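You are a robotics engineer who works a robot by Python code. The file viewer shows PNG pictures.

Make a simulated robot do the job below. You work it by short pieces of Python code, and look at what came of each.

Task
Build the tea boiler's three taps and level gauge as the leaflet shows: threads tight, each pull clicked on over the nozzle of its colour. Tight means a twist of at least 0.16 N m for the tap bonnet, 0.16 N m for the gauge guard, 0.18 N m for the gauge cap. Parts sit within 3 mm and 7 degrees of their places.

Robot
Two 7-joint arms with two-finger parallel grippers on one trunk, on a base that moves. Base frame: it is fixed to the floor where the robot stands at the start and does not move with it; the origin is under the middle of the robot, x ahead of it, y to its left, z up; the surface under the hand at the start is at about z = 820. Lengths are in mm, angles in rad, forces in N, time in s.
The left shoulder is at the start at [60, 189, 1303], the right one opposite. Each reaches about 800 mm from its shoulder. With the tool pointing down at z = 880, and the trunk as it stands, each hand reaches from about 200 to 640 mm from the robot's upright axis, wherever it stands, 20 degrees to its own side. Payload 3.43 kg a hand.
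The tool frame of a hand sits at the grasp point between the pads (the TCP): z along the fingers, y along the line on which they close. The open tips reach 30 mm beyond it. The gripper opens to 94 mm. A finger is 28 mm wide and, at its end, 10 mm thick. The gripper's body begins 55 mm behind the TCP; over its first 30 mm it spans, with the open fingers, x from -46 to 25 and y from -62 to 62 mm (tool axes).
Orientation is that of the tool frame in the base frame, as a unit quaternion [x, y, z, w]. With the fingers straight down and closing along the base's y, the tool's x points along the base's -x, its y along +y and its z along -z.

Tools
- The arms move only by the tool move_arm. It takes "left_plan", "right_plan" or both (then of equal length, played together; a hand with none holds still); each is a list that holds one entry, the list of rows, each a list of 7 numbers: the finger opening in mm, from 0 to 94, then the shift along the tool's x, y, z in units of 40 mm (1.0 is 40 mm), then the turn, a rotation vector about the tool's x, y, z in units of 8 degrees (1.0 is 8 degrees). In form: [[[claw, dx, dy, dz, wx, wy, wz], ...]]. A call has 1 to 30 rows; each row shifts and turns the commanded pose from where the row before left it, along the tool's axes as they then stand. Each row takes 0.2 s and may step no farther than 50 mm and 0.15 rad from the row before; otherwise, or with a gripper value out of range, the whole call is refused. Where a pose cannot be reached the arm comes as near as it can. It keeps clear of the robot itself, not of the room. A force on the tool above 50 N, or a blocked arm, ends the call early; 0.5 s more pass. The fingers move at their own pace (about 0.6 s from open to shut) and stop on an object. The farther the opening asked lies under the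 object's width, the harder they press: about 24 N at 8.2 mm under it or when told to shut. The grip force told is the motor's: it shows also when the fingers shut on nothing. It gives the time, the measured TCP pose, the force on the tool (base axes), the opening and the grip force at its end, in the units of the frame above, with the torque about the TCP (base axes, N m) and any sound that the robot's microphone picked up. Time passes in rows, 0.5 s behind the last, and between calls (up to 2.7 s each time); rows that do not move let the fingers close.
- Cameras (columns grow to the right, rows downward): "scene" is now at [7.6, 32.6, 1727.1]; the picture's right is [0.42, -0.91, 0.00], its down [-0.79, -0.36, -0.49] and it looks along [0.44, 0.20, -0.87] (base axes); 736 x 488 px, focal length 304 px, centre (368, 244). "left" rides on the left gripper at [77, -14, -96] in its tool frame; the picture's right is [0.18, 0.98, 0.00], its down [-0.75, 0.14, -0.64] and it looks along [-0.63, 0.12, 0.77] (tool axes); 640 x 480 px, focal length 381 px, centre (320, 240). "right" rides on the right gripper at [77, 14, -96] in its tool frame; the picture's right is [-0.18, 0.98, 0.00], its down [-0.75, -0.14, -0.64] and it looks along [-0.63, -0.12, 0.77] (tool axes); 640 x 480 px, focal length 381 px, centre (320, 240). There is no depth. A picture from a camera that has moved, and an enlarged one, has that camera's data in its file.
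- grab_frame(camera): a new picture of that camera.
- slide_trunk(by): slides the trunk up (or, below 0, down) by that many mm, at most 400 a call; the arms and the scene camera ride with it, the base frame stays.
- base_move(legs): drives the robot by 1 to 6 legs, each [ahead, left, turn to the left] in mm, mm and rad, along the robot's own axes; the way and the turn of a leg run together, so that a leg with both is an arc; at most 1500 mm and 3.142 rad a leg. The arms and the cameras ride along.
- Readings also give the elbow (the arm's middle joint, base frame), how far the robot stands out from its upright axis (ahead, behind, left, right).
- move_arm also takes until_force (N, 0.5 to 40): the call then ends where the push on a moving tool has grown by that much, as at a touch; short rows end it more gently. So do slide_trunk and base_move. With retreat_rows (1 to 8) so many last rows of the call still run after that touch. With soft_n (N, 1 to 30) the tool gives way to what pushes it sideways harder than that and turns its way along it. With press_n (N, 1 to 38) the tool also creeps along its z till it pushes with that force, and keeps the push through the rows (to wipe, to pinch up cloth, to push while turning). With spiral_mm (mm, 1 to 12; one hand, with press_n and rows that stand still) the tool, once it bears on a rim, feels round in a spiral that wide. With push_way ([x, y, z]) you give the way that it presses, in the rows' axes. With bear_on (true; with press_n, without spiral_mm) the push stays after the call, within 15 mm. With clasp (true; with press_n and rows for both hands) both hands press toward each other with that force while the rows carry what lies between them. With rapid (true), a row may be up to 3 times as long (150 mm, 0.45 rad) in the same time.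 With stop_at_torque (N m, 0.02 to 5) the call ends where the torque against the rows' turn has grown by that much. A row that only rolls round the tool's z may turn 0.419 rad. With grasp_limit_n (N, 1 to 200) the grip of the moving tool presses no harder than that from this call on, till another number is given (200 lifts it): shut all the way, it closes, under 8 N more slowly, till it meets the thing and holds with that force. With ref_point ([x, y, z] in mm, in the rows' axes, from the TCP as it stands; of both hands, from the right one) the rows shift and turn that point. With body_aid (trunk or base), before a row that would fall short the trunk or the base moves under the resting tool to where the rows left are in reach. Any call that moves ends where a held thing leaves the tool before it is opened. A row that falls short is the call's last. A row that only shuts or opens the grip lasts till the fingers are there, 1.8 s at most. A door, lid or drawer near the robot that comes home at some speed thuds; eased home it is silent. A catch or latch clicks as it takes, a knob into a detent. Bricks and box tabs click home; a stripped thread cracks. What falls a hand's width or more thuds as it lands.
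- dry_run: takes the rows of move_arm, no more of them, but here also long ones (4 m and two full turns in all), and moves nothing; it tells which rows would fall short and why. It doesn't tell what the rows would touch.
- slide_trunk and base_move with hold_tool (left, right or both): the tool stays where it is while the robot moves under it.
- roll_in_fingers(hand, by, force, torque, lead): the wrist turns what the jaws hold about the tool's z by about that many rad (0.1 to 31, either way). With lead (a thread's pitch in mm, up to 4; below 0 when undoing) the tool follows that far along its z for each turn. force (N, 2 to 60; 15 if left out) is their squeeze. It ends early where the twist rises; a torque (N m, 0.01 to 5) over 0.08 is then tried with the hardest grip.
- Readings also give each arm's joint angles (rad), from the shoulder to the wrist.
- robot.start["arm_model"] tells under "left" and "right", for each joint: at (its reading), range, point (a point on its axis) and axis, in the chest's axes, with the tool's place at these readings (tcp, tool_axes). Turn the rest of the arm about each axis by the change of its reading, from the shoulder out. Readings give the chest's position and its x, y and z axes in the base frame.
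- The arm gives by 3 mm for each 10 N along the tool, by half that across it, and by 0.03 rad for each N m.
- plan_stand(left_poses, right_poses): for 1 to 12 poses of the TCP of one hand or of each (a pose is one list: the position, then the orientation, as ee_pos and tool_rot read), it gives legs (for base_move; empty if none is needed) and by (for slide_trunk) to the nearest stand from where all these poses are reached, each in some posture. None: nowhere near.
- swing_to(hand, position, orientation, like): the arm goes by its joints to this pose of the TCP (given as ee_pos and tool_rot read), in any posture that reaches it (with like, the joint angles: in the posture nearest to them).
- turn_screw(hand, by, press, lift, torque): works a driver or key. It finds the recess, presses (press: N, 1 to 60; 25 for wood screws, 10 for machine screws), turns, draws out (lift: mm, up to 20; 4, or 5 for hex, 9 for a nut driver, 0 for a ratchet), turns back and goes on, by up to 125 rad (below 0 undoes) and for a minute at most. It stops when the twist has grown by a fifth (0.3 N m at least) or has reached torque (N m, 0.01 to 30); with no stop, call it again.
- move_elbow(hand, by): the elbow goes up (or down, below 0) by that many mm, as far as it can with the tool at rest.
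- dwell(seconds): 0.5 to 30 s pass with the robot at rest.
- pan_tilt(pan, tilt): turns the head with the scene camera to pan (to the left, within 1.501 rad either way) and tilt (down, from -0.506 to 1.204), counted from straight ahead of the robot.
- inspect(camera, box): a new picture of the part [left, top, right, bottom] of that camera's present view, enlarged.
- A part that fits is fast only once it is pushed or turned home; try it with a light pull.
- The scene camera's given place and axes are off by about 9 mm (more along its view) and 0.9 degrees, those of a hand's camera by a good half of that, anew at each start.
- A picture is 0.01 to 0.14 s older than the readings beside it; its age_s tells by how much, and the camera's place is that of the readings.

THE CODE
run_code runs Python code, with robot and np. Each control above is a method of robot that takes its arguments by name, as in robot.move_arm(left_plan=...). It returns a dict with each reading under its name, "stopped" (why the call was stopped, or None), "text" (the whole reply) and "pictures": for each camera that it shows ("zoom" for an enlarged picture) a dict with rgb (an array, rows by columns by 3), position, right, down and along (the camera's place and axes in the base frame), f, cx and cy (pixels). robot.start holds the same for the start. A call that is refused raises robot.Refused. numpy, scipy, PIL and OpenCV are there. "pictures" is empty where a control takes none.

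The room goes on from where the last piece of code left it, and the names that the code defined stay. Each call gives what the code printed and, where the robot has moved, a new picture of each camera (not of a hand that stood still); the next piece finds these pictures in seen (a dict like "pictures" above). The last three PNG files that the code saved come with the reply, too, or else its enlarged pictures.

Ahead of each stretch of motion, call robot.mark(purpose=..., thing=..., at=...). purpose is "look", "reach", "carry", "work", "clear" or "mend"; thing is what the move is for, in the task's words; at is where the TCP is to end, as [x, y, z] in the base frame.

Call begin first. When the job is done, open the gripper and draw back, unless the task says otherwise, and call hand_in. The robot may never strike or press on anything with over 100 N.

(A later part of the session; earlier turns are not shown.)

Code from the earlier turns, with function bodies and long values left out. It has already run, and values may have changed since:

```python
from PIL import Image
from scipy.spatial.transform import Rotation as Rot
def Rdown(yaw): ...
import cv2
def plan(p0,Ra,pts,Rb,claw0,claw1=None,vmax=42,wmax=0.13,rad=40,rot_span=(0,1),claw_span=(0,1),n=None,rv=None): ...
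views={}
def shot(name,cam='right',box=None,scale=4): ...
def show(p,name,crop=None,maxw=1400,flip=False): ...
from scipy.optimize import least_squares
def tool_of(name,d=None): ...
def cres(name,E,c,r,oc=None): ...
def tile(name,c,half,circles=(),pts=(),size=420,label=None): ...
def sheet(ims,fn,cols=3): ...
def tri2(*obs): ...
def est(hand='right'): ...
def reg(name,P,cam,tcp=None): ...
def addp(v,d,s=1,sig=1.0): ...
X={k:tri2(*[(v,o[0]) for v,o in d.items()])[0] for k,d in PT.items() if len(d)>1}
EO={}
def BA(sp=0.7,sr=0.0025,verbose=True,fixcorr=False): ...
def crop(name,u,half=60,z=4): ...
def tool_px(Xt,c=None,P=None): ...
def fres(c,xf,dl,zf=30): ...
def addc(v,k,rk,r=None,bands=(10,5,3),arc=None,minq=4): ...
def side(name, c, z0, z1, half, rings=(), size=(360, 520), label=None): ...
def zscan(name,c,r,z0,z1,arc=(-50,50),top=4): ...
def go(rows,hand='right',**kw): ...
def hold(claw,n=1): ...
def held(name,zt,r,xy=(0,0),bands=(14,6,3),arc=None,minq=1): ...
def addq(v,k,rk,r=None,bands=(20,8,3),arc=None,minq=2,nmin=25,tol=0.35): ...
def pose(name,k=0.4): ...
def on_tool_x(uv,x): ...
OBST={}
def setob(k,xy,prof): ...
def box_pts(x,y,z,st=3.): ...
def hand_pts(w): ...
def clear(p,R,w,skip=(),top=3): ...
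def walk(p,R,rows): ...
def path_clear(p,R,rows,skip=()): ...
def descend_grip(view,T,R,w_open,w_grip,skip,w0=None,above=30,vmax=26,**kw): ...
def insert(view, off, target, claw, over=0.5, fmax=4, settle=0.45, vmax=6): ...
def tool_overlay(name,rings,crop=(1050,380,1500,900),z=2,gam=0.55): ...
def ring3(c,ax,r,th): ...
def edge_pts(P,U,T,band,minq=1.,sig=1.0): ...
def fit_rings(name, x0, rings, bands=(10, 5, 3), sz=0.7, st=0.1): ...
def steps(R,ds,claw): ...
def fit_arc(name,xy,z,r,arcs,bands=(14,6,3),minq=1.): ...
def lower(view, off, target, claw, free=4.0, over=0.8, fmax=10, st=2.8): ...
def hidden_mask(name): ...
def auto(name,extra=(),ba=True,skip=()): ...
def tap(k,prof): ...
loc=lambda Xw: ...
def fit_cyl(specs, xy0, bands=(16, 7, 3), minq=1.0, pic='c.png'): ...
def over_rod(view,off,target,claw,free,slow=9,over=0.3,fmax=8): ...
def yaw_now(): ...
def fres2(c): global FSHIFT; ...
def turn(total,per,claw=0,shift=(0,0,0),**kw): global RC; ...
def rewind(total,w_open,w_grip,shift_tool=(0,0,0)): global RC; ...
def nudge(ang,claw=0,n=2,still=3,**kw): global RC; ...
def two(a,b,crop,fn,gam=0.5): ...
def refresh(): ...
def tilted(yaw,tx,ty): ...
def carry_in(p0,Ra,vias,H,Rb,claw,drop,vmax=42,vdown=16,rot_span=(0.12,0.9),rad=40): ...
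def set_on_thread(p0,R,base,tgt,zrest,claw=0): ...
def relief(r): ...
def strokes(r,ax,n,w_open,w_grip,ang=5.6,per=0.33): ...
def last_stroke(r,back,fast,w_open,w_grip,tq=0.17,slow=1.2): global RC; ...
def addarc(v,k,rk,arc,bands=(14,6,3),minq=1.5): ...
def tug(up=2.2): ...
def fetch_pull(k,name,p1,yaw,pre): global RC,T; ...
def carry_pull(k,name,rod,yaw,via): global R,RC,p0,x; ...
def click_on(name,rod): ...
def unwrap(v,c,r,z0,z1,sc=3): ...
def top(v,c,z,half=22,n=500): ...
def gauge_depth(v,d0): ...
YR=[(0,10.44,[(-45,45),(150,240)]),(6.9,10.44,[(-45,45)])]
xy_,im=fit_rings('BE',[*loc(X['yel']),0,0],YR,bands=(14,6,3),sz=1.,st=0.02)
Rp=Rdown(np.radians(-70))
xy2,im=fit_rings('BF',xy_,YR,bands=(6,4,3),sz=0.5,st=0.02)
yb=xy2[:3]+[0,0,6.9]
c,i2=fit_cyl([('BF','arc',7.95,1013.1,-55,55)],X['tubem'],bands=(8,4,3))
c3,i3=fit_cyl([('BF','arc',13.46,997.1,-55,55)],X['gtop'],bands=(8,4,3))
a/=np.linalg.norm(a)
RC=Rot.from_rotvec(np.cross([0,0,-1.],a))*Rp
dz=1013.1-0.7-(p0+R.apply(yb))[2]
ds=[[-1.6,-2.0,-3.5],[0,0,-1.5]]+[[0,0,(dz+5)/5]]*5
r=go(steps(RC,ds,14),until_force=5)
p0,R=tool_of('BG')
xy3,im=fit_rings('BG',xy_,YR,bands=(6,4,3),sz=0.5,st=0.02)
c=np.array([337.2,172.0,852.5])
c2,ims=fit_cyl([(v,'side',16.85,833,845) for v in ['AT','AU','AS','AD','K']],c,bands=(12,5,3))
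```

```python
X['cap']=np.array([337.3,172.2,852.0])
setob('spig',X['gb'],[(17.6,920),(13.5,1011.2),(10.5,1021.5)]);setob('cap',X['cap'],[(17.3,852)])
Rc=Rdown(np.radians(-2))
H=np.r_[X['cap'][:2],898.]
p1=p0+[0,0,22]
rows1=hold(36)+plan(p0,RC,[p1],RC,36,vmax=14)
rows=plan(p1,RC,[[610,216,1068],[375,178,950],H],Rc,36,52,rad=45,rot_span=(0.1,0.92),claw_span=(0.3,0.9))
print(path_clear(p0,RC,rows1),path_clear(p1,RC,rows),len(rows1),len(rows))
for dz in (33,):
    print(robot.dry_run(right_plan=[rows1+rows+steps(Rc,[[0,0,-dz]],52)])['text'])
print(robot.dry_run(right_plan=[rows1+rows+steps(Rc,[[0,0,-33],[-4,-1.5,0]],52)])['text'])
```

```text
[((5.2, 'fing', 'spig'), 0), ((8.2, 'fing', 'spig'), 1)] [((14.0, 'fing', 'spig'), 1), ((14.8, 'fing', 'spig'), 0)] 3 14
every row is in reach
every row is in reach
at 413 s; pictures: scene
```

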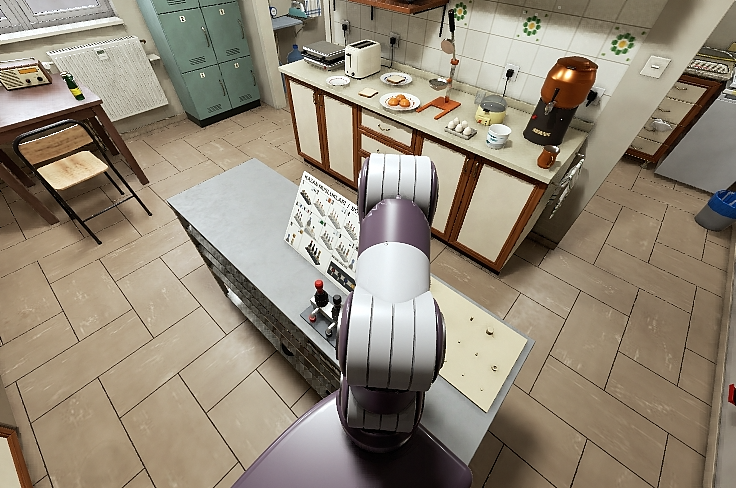

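```python
robot.mark(purpose='clear',thing='yellow plug',at=p1.tolist())
r=go(rows1)
shot('BH')
robot.mark(purpose='reach',thing='gauge cap',at=[337.3,172.2,865])
r=go(rows);RC=Rc
shot('BI');show(views['BH'],'a.png',crop=(900,100,1700,900));show(views['BI'],'b.png',maxw=1280)
```

```text
t 413.9 pos [660.9, 219.3, 1063.9] yaw -69.6 tilt [0.0038, -0.0051] F [-1.0, -0.3, -1.1] M [0.0, 0.01, 0.01] w 35.8 gf 0.1 q [0.92, -0.07, 0.977, 2.054, 0.028, 0.182, -1.297] stopped None
    ["right joints allow a turn about the tool's z of: [6.283, -1.745]"]
t 417.4 pos [337.4, 171.1, 898.0] yaw -1.8 tilt [-0.002, 0.0] F [0.8, -0.1, -0.1] M [0.01, 0.01, 0.0] w 51.7 gf 0.2 q [1.225, 1.408, 0.325, 0.607, -0.003, 0.796, -2.756] stopped None
    ["right joints allow a turn about the tool's z of: [5.76, -0.175]"]
at 417 s; pictures: scene, right, a.png, b.png
```

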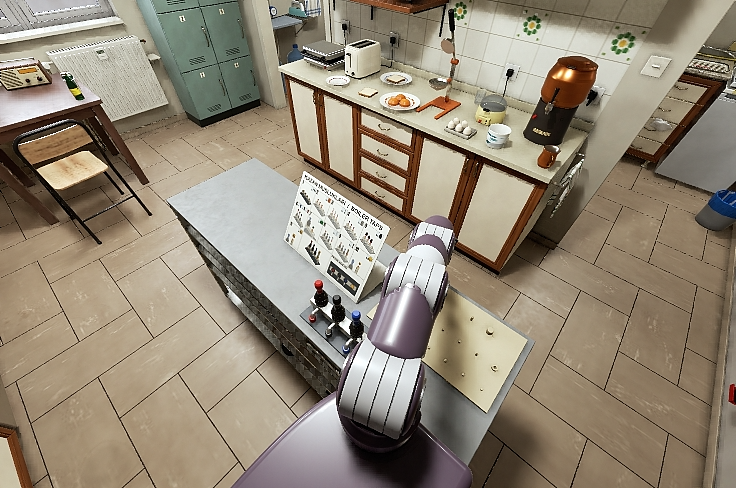

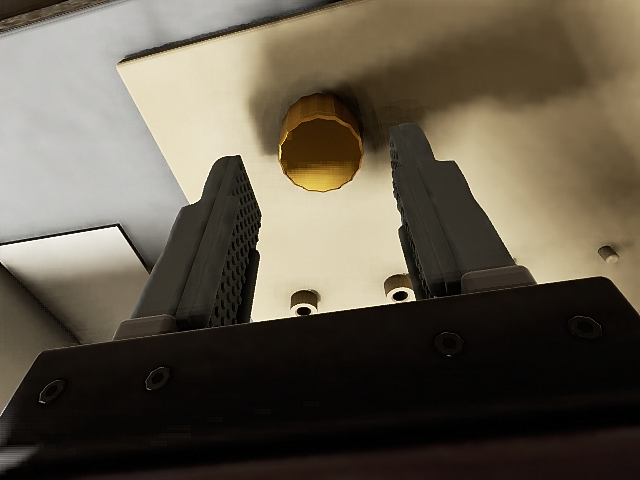

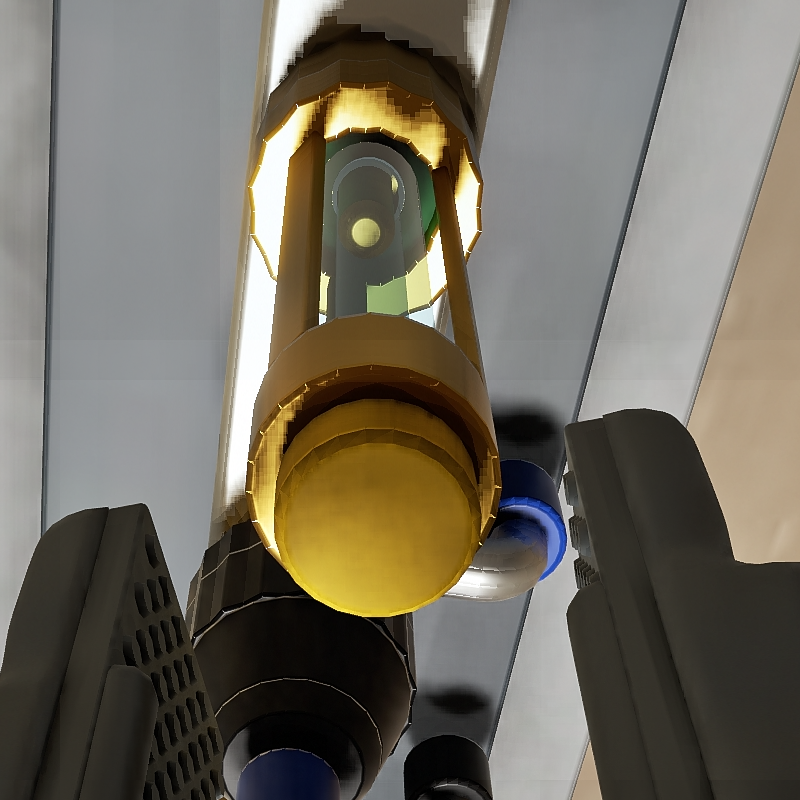

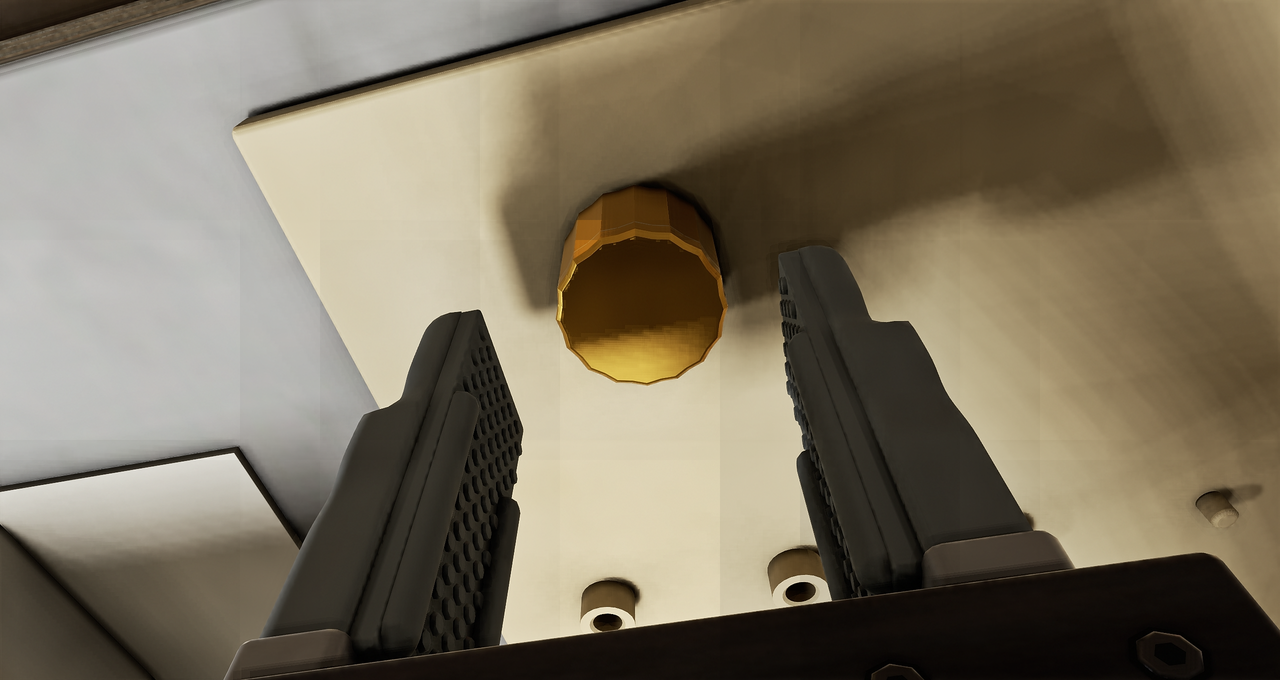

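```python
p0,R=tool_of('BI');print(p0,loc(X['cap']))
CR=[(0.3,16.6,[(110,250)]),(1.0,16.9,[(-70,70)]),(4.7,16.9,[(-45,45)]),(24.8,16.9,[(-55,55)])]
xc,im=fit_rings('BI',[*loc(X['cap']),0,0],CR,bands=(16,6,4),sz=0.5,st=0.005)
print(p0+R.apply(xc[:3]))
rings=[(xc[:3]+[0,0,d],r) for d,r,_ in CR]
Image.fromarray(tool_overlay('BI',rings,crop=(1080,330,1500,800),z=2,gam=0.6)).save('a.png')
```

```text
[337.7  171.56 896.94] [ 0.19  0.55 44.94]
top [-1.73  0.33 47.07] lean deg [4.5  1.52] n 139 med res 1.54
[339.2  171.92 849.86]
at 417 s; pictures: a.png
```

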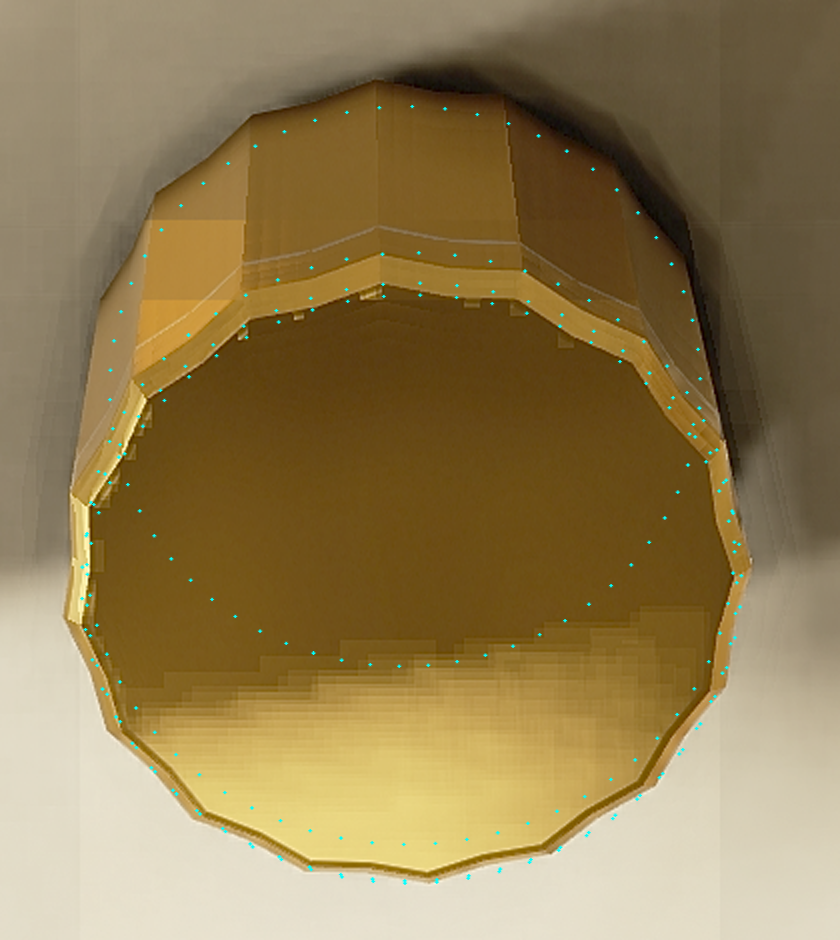

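```python
cv_=lambda L,crop,z:(np.array(L,float)+0.5)/z-0.5+crop
topv=cv_([(380,254),(524,270),(644,338),(724,440),(751,566),(725,688),(657,784),(552,853),(429,883),(305,869),(193,818),(109,731),(65,617),(70,491),(133,379),(243,293)],(1080,330),2)
botv=cv_([(376,80),(504,95),(613,157),(100,300),(155,193),(249,116)],(1080,330),2);bi=np.array([0,1,2,-3,-2,-1])
def capmodel(x,v,ti,bi):
    c=x[:3];ax=np.array([x[6],x[7],1]);ax/=np.linalg.norm(ax)
    return np.vstack([tool_px(ring3(c,ax,x[3],x[4]+ti*np.pi/8),P=views[v]),tool_px(ring3(c+ax*x[5],ax,x[3],x[4]+bi*np.pi/8),P=views[v])])
zb=loc([*X['cap'][:2],827.2])[2]
s=least_squares(lambda x:np.r_[(capmodel(x,'BI',np.arange(16),bi)-np.vstack([topv,botv])).ravel(),(x[2]+x[5]-zb)*3,x[6:]*1000],[0,0,45,17.2,0.1,24,0,0])
print(s.x,np.abs(s.fun).max(),np.median(np.abs(s.fun)));capx=s.x.copy();print('world',p0+R.apply(s.x[:3]))
```

```text
[-0.08  0.36 46.19 17.46  0.11 23.55 -0.   -0.  ] 1.7050306556282067 0.3530095098735728
world [337.55 172.   850.75]
at 417 s; pictures: none, as the robot has not moved
```

```python
T=np.array([337.55,172.0,864.5])
robot.mark(purpose='reach',thing='gauge cap',at=T.tolist())
r=descend_grip('BI',T,RC,50,23,(),w0=52,vmax=20)
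shot('BJ');a=tool_overlay('BJ',[],crop=(1030,400,1560,1000),z=2,gam=0.55);Image.fromarray(a).save('a.png')
```

```text
clearance [((7.5, 'fing', 'cap'), 0), ((7.5, 'fing', 'cap'), 1)]
t 418.9 pos [337.3, 171.3, 866.6] yaw -1.7 tilt [0.0001, 0.004] F [-0.2, -0.9, 1.3] M [0.01, 0.05, 0.03] w 33.8 gf 24.4 q [1.223, 1.571, 0.241, 0.503, -0.005, 0.826, -2.752] stopped None
    ["right joints allow a turn about the tool's z of: [5.76, -0.175]"]
at 419 s; pictures: scene, right, a.png
```

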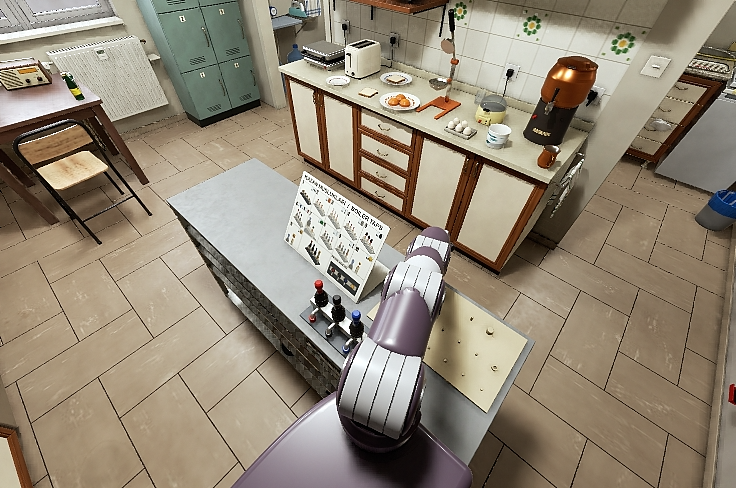

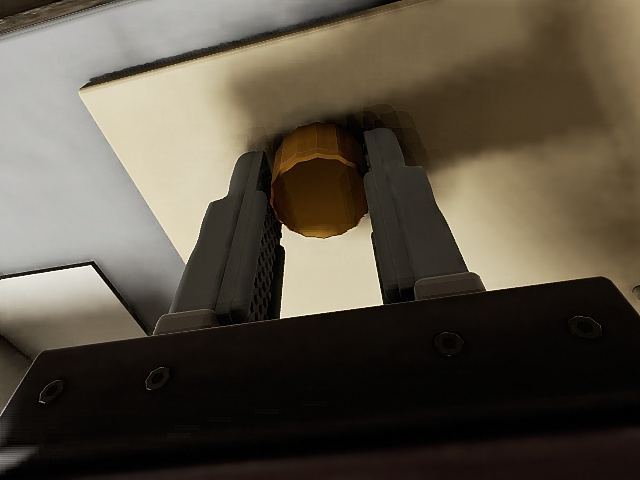

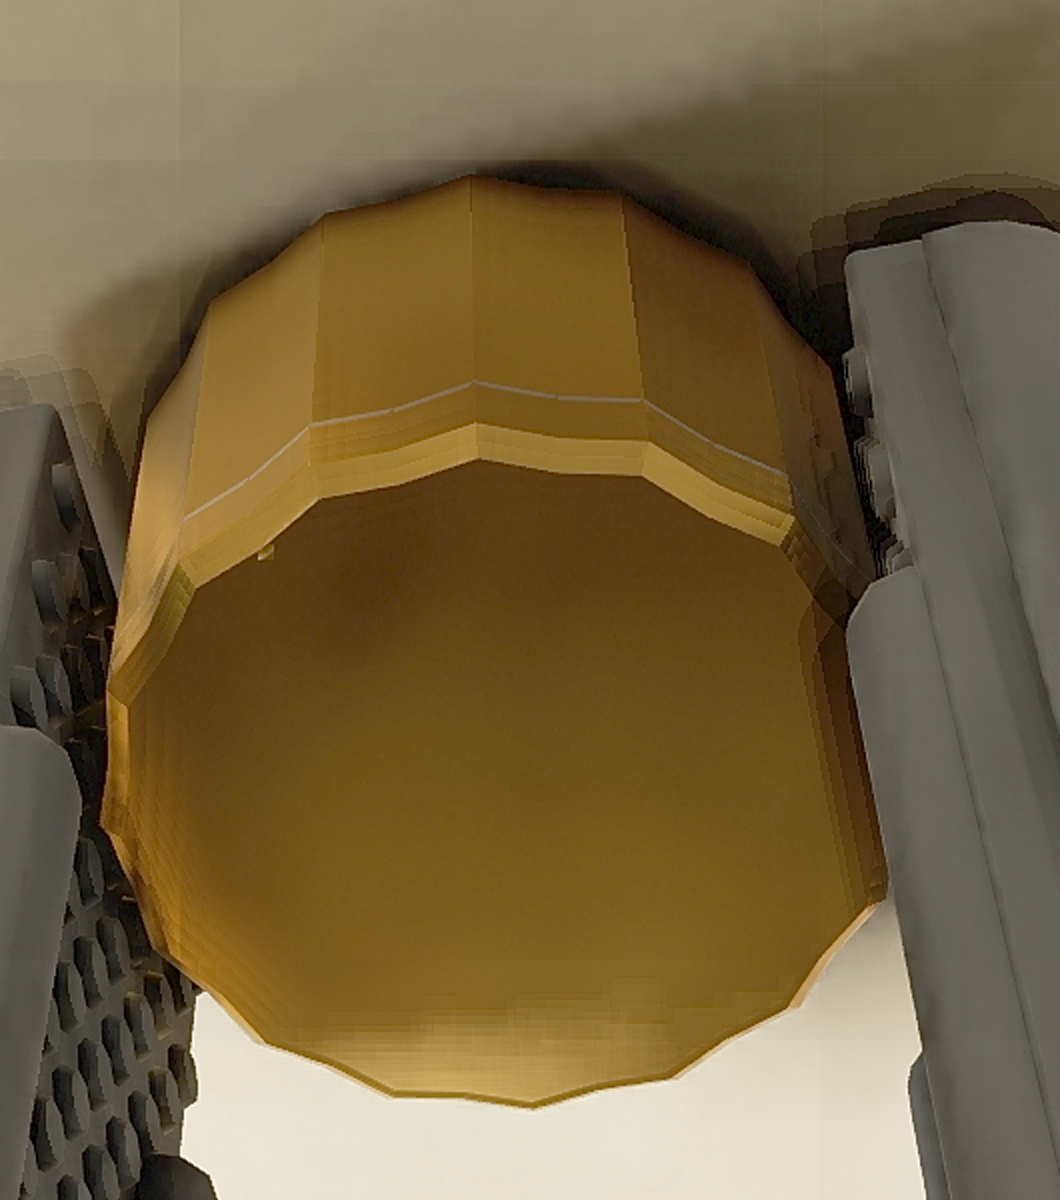

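```python
topv=cv_([(476,422),(648,441),(795,516),(800,1008),(679,1080),(534,1110),(387,1097),(262,1044),(101,826),(107,692),(178,563),(310,463)],(1030,400),2);ti=np.array([0,1,2,6,7,8,9,10,12,13,14,15])
botv=cv_([(471,175),(621,192),(750,262),(210,303),(324,214)],(1030,400),2);bi=np.array([0,1,2,-2,-1])
s=least_squares(lambda x:np.r_[(capmodel(x,'BJ',ti,bi)-np.vstack([topv,botv])).ravel(),(x[3]-17.46)*30,(x[5]-23.55)*10,x[6:]*30],[0,0,14,17.46,0.11,23.55,0,0],loss='soft_l1')
print(s.x,np.degrees(s.x[6:]),np.abs(s.fun).max(),np.median(np.abs(s.fun)));capx=s.x.copy()
cb=capx[:3]+capx[5]*np.array([capx[6],capx[7],1]);p0,R=tool_of('BJ');print('bottom',cb,p0+R.apply(cb))
OBST.pop('cap',None)
Rg=Rdown(np.radians(14))
H=np.r_[X['gtop'][:2],1021.3+8]-Rg.apply(cb)
p1=p0+[0,0,11]
rows=steps(RC,[[0,0,4],[0,0,7]],23)+carry_in(p1,RC,[p1+[0,0,65],[560,205,1078]],H,Rg,23,drop=14,vdown=10,rot_span=(0.18,0.9))
print(len(rows),path_clear(p0,RC,rows));print([np.round(q+S.apply(cb),1).tolist() for q,S,w in walk(p0,RC,rows)])
t=robot.dry_run(right_plan=[rows])['text'];print(t)
```

```text
[ 0.52  0.07 14.38 17.46  0.12 23.57  0.   -0.  ] [ 0.04 -0.23] 3.426200853793489 0.41065993797076317
bottom [ 0.54 -0.02 37.95] [336.89 171.43 827.59]
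17 [((15.8, 'fing', 'spig'), 16), ((22.8, 'fing', 'spig'), 15)]
[[337.0, 171.3, 831.6], [337.0, 171.3, 838.6], [337.0, 171.3, 848.2], [338.0, 171.4, 876.9], [354.3, 173.9, 910.9], [385.1, 178.5, 933.1], [417.5, 183.4, 953.0], [450.0, 188.3, 972.9], [482.4, 193.2, 992.8], [514.9, 198.1, 1012.7], [548.3, 203.1, 1030.7], [585.0, 208.5, 1040.2], [622.9, 213.8, 1042.1], [651.4, 217.9, 1043.0], [660.9, 219.2, 1043.3], [660.9, 219.2, 1036.3], [660.9, 219.2, 1029.3]]
every row is in reach
at 419 s; pictures: scene
```

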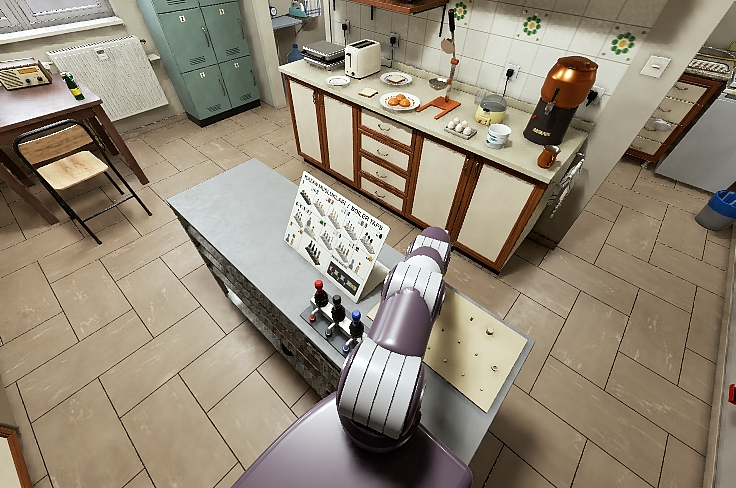

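```python
robot.mark(purpose='carry',thing='gauge cap',at=[661.4,219.3,1046])
r=go(rows);RC=Rg
shot('BK');show(views['BK'],'a.png',maxw=1280)
```

```text
t 423.4 pos [659.6, 219.2, 1065.7] yaw 14.1 tilt [-0.0002, 0.002] F [-0.5, 0.3, -1.0] M [-0.03, -0.01, 0.0] w 33.8 gf 24.2 q [0.916, -0.075, 0.974, 2.061, -0.017, 0.18, -2.709] stopped None
    ["right joints allow a turn about the tool's z of: [5.585, -3.142]"]
at 423 s; pictures: scene, right, a.png
```

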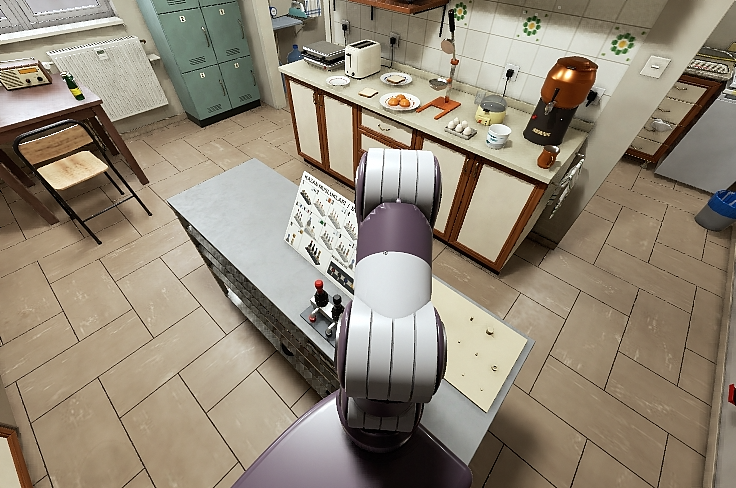

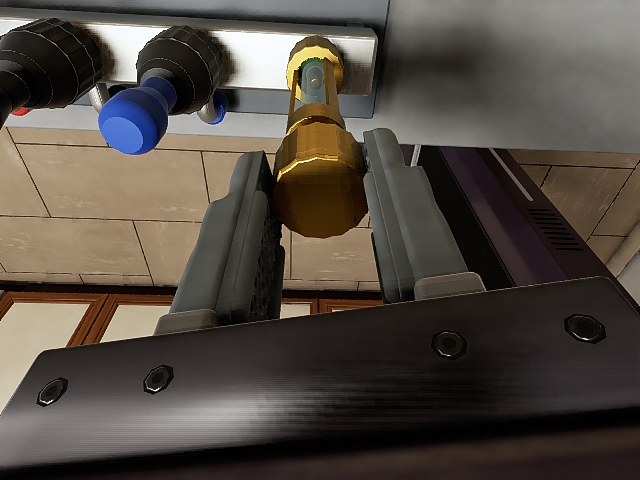

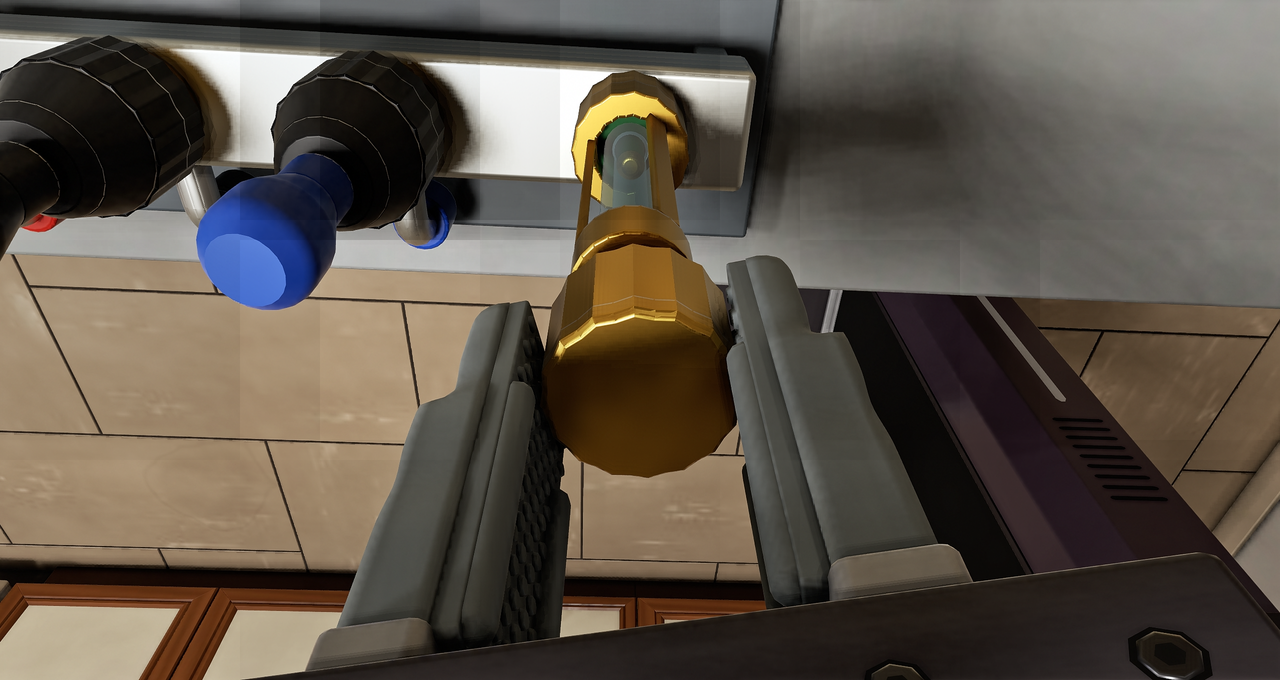

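```python
ims=[addq('BK','pblu','pull_t',bands=(20,6,3),minq=1.5)];BA()
addarc('BK','mblu','seam_o',(-60,60));addarc('BK','gtop','guard_o',(-50,50),bands=(8,5,3));BA()
p0,R=tool_of('BK');print('tool',p0,R.apply([0,0,1000]),'cap bottom',p0+R.apply(cb))
c3,i3=fit_cyl([('BK','arc',13.46,997.1,-60,60),('BK','side',13.46,999,1004)],X['gtop'],bands=(8,4,3))
o=tool_overlay('BK',[(loc(X['gtop']),13.46),(loc(X['gtop']-[0,0,13.9]),13.46),(loc(X['pint']),2.04)],crop=(1030,250,1560,1000),z=1.7,gam=0.8)
for q in capmodel(capx,'BK',np.arange(16),np.arange(-3,4)): cv2.circle(o,tuple(np.round((q-(1030,250)+0.5)*1.7-0.5).astype(int).tolist()),3,(255,0,0),-1)
Image.fromarray(o).save('a.png')
```

```text
BK pblu pull_t d=[-1.72 -0.16] r=7.93 n=82 
chi2 821.5 n 15894 corr [-4.68 -2.25  2.75] [-12.11  -4.37   5.31] sd [0.13 0.12 0.12] [0.41 0.53 0.55]
cyl [661.07 139.23] n 20 med 0.43
BK mblu [ 0.05 -0.11] 35
cyl [661.39 219.76] n 19 med 0.83
BK gtop [0.49 0.58] 33
chi2 850.0 n 15962 corr [-4.69 -2.26  2.77] [-12.06  -4.4    5.31] sd [0.13 0.12 0.12] [0.41 0.53 0.54]
tool [ 660.98  219.99 1065.3 ] [  -2.79    3.73 -999.99] cap bottom [ 660.36  219.98 1027.35]
cyl [660.8  218.85] n 41 med 0.10
at 423 s; pictures: a.png
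```

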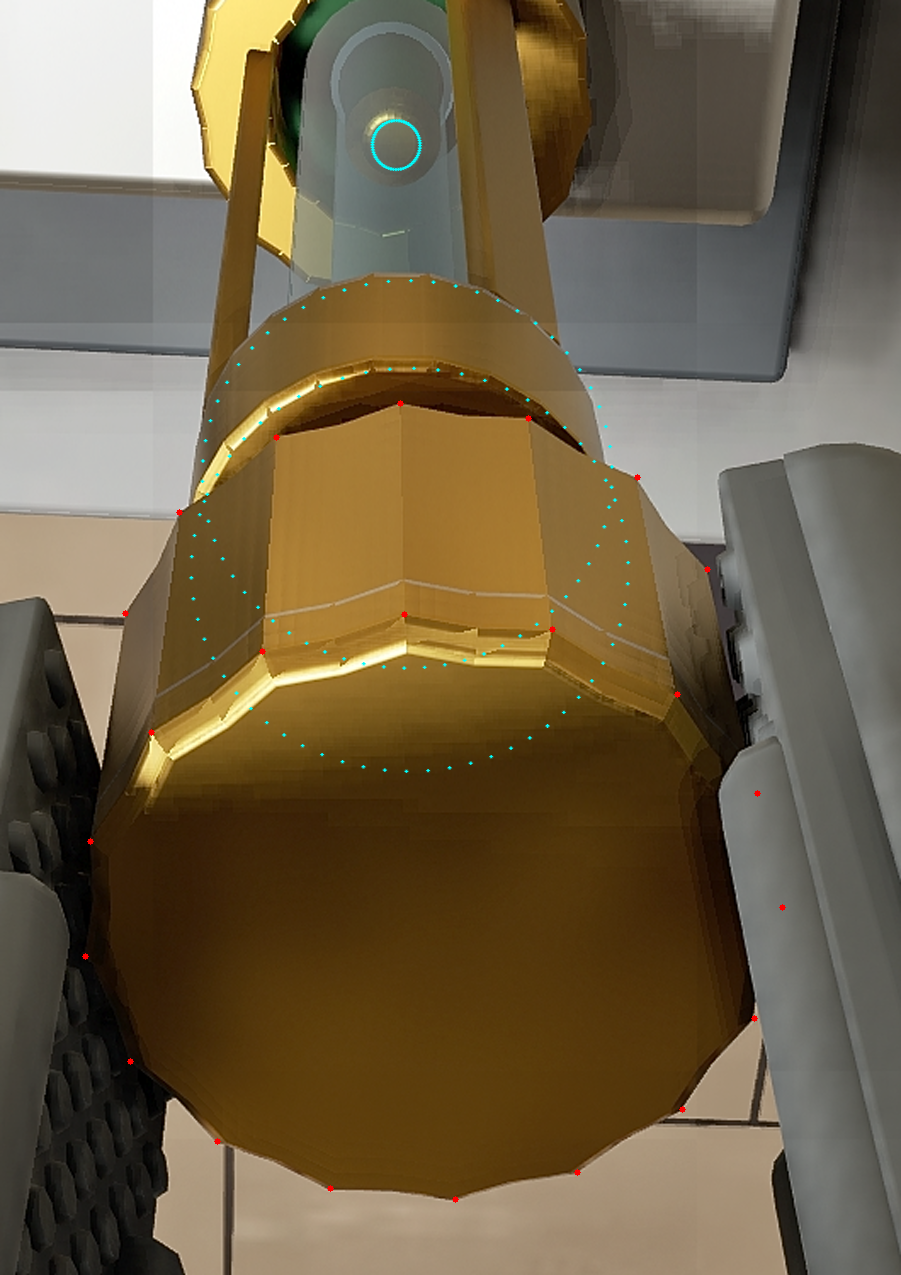

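```python
EO.pop(('BK','gtop','guard_o'));BA()
p0,R=tool_of('BK');print('tool',p0,R.apply([0,0,1000]),'cap bottom',p0+R.apply(cb))
c3,i3=fit_cyl([('BK','arc',13.46,997.1,-60,60),('BK','side',13.46,999,1004)],X['gtop'],bands=(8,4,3))
sheet(i3,'a.png',cols=1)
```

```text
chi2 823.6 n 15929 corr [-4.68 -2.25  2.75] [-12.11  -4.37   5.32] sd [0.13 0.12 0.12] [0.41 0.53 0.54]
tool [ 661.01  220.43 1065.85] [  -2.34    2.56 -999.99] cap bottom [ 660.41  220.38 1027.9 ]
cyl [661.   219.22] n 42 med 0.29
at 423 s; pictures: a.png
```

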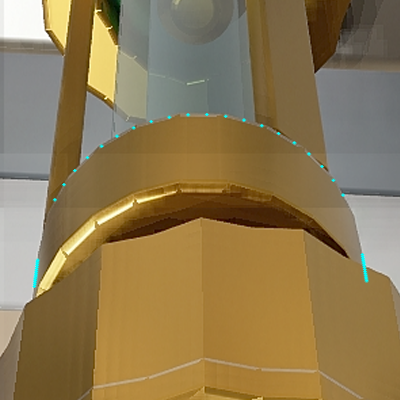

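```python
ds=[[0.7,-1.1,-3.5],[0,0,-5],[0,0,-4.5]]+[[0,0,-2.3]]*4
robot.mark(purpose='carry',thing='gauge cap',at=[661.5,219.3,1045])
r=go(steps(RC,ds,23),until_force=6)
shot('BL')
addq('BL','pblu','pull_t',bands=(20,6,3),minq=1.5);BA();addarc('BL','mblu','seam_o',(-60,60));BA()
p0,R=tool_of('BL');print('tool',p0,R.apply([0,0,1000]),'cap bottom',p0+R.apply(cb))
o=tool_overlay('BL',[(loc(X['gtop']-[0,0,13.9]),13.46),(loc(X['pint']),2.04)],crop=(1030,150,1560,1000),z=1.4,gam=0.8)
for q in capmodel(capx,'BL',np.arange(16),np.arange(-3,4)): cv2.circle(o,tuple(np.round((q-(1030,150)+0.5)*1.4-0.5).astype(int).tolist()),3,(255,0,0),-1)
Image.fromarray(o).save('a.png')
```

```text
t 425.5 pos [660.8, 219.0, 1046.1] yaw 14.1 tilt [-0.0022, 0.0017] F [-0.5, -0.4, 1.3] M [-0.03, 0.02, -0.01] w 33.8 gf 23.8 q [0.911, -0.012, 1.021, 2.016, -0.03, 0.115, -2.693] stopped stopped in row 7 (right hand): the force on the tool changed by as much as was asked; the commanded pose now lies on the row's line, as far along as the tool got
    ["right joints allow a turn about the tool's z of: [5.585, -3.142]", "stopped in row 7 (right hand): the force on the tool changed by as much as was asked; the commanded pose now lies on the row's line, as far along as the tool got"]
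BL pblu pull_t d=[-0.02 -0.71] r=7.99 n=85 
chi2 825.5 n 16020 corr [-4.69 -2.25  2.75] [-12.13  -4.37   5.32] sd [0.13 0.12 0.12] [0.41 0.53 0.54]
cyl [660.94 139.37] n 20 med 0.39
BL mblu [-0.08  0.04] 34
chi2 828.2 n 16054 corr [-4.69 -2.25  2.75] [-12.12  -4.37   5.31] sd [0.13 0.12 0.12] [0.41 0.53 0.54]
tool [ 661.19  219.35 1045.34] [  -3.7     1.9  -999.99] cap bottom [ 660.53  219.27 1007.39]
at 426 s; pictures: scene, right, a.png
```

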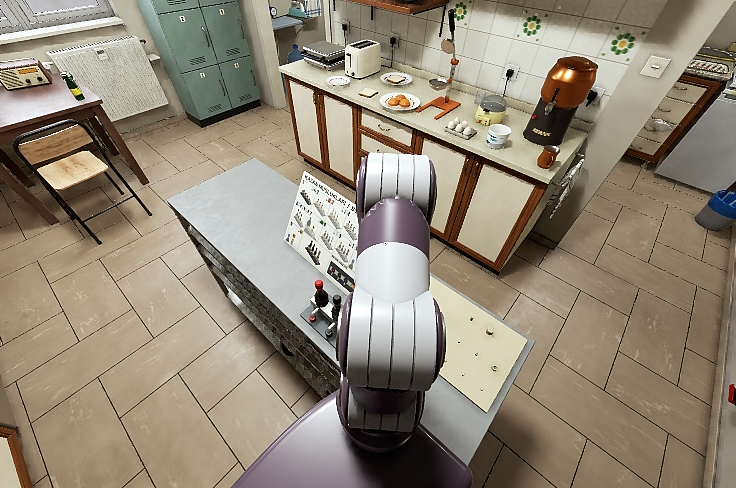

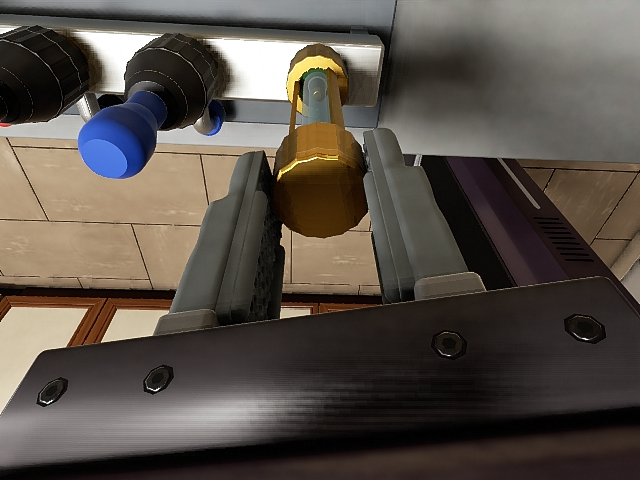

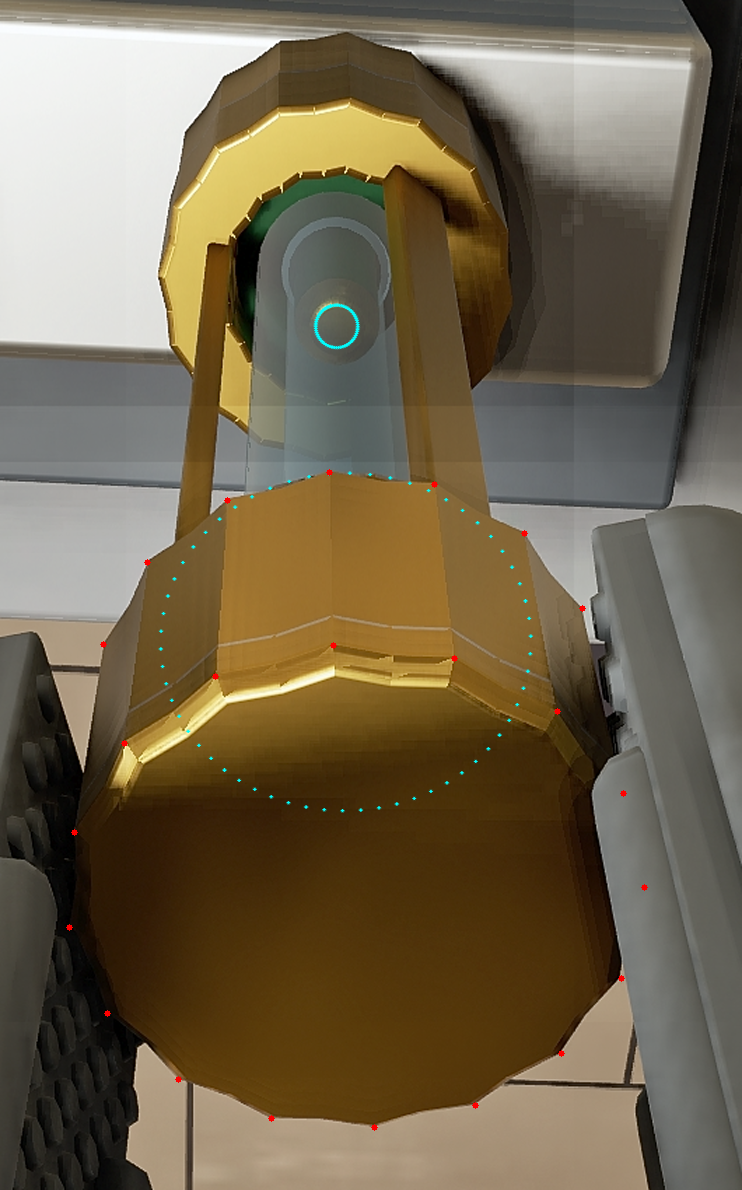

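```python
robot.mark(purpose='work',thing='gauge cap',at=[661.2,219.3,1040])
r=turn(5.6,0.3,claw=23,press_n=4,stop_at_torque=0.12)
shot('BM');show(views['BM'],'a.png',maxw=1280)
addq('BM','pblu','pull_t',bands=(20,6,3),minq=1.5);addq('BM','pint','pin_t',bands=(12,6,3),minq=1.5);BA()
p0,R=tool_of('BM');print('tool',p0,R.apply([0,0,1000]),'cap bottom',p0+R.apply(cb))
```

```text
t 429.8 pos [661.3, 219.7, 1044.5] yaw 53.1 tilt [-0.0009, 0.0018] F [-2.1, 2.0, 1.9] M [0.0, 0.0, 0.02] w 33.8 gf 24.2 q [0.913, -0.082, 1.119, 1.95, -0.007, 0.157, 2.887] stopped None
    ["right joints allow a turn about the tool's z of: [0.0, -6.283]"]
BM pblu pull_t d=[0.18 0.51] r=7.97 n=48 
BM pint pin_t d=[0.24 0.78] r=1.99 n=58 
chi2 836.7 n 16166 corr [-4.68 -2.26  2.76] [-12.12  -4.32   5.3 ] sd [0.13 0.12 0.12] [0.41 0.52 0.54]
tool [ 661.09  219.49 1043.54] [   -1.24    -0.52 -1000.  ] cap bottom [ 660.73  219.02 1005.59]
at 430 s; pictures: scene, right, a.png
```

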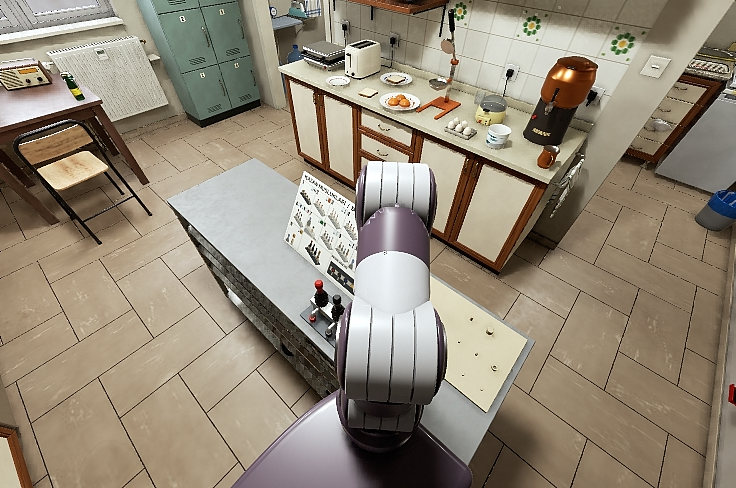

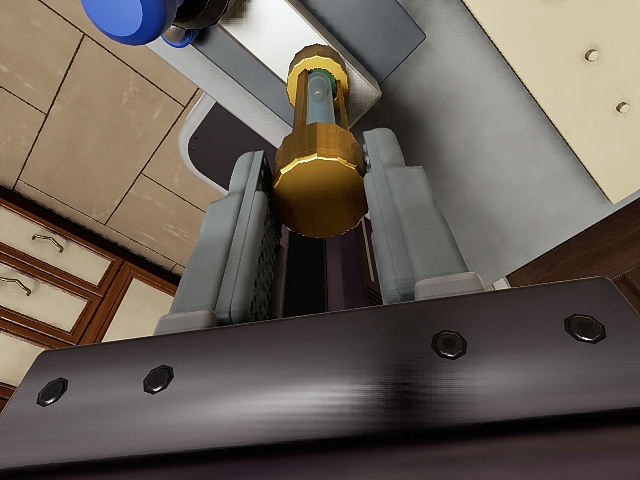

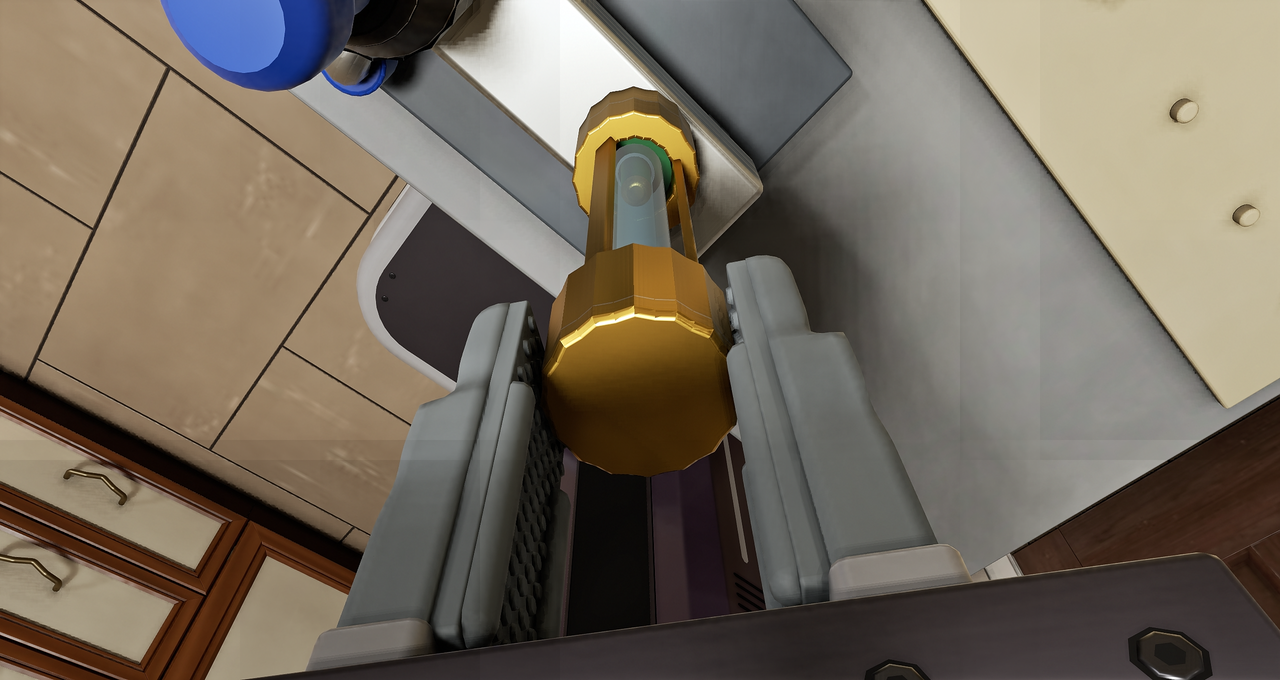

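```python
robot.mark(purpose='work',thing='gauge cap',at=[661.2,219.3,1040])
for per in (0.28,0.22):
    rewind(5.6,44,23,RC.inv().apply(relief(r)))
    y0=yaw_now()
    r=turn(5.6,per,claw=23,press_n=4,stop_at_torque=0.12);print('turned',(y0-yaw_now())%(2*np.pi))
    if r['stopped']: break
shot('BN');show(views['BN'],'a.png',maxw=1280)
```

```text
t 434.3 pos [661.6, 219.6, 1044.7] yaw 14.6 tilt [-0.003, 0.0077] F [0.1, 1.6, 1.0] M [-0.03, 0.02, 0.07] w 33.8 gf 23.7 q [0.906, 0.199, 0.778, 2.164, -1.264, 0.009, -1.461] stopped None
    ["right joints allow a turn about the tool's z of: [5.585, -3.142]"]
t 438.7 pos [662.6, 219.0, 1042.6] yaw 53.1 tilt [0.0009, 0.0027] F [-1.3, 1.8, 0.8] M [-0.01, -0.03, 0.03] w 33.8 gf 23.8 q [0.915, 0.199, 0.789, 2.154, 1.513, 0.0, 1.363] stopped None
    ["right joints allow a turn about the tool's z of: [2.967, -6.283]"]
turned 5.610558343390519
t 443.5 pos [662.7, 218.9, 1042.1] yaw 14.6 tilt [0.0057, 0.0027] F [1.4, 0.2, 0.0] M [0.11, 0.02, 0.04] w 33.8 gf 23.8 q [0.918, 0.248, 0.749, 2.173, -0.154, -0.021, -2.583] stopped None
    ["right joints allow a turn about the tool's z of: [6.283, -0.175]"]
t 449.2 pos [661.9, 219.5, 1038.9] yaw 53.1 tilt [0.0009, 0.0027] F [-0.5, -2.5, 3.1] M [-0.2, -0.22, 0.03] w 33.8 gf 23.8 q [0.916, 0.19, 0.834, 2.121, 2.4, 0.0, 0.476] stopped None
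    ["right joints allow a turn about the tool's z of: [2.967, -6.283]"]
turned 5.611444644347346
at 449 s; pictures: scene, right, a.png
```

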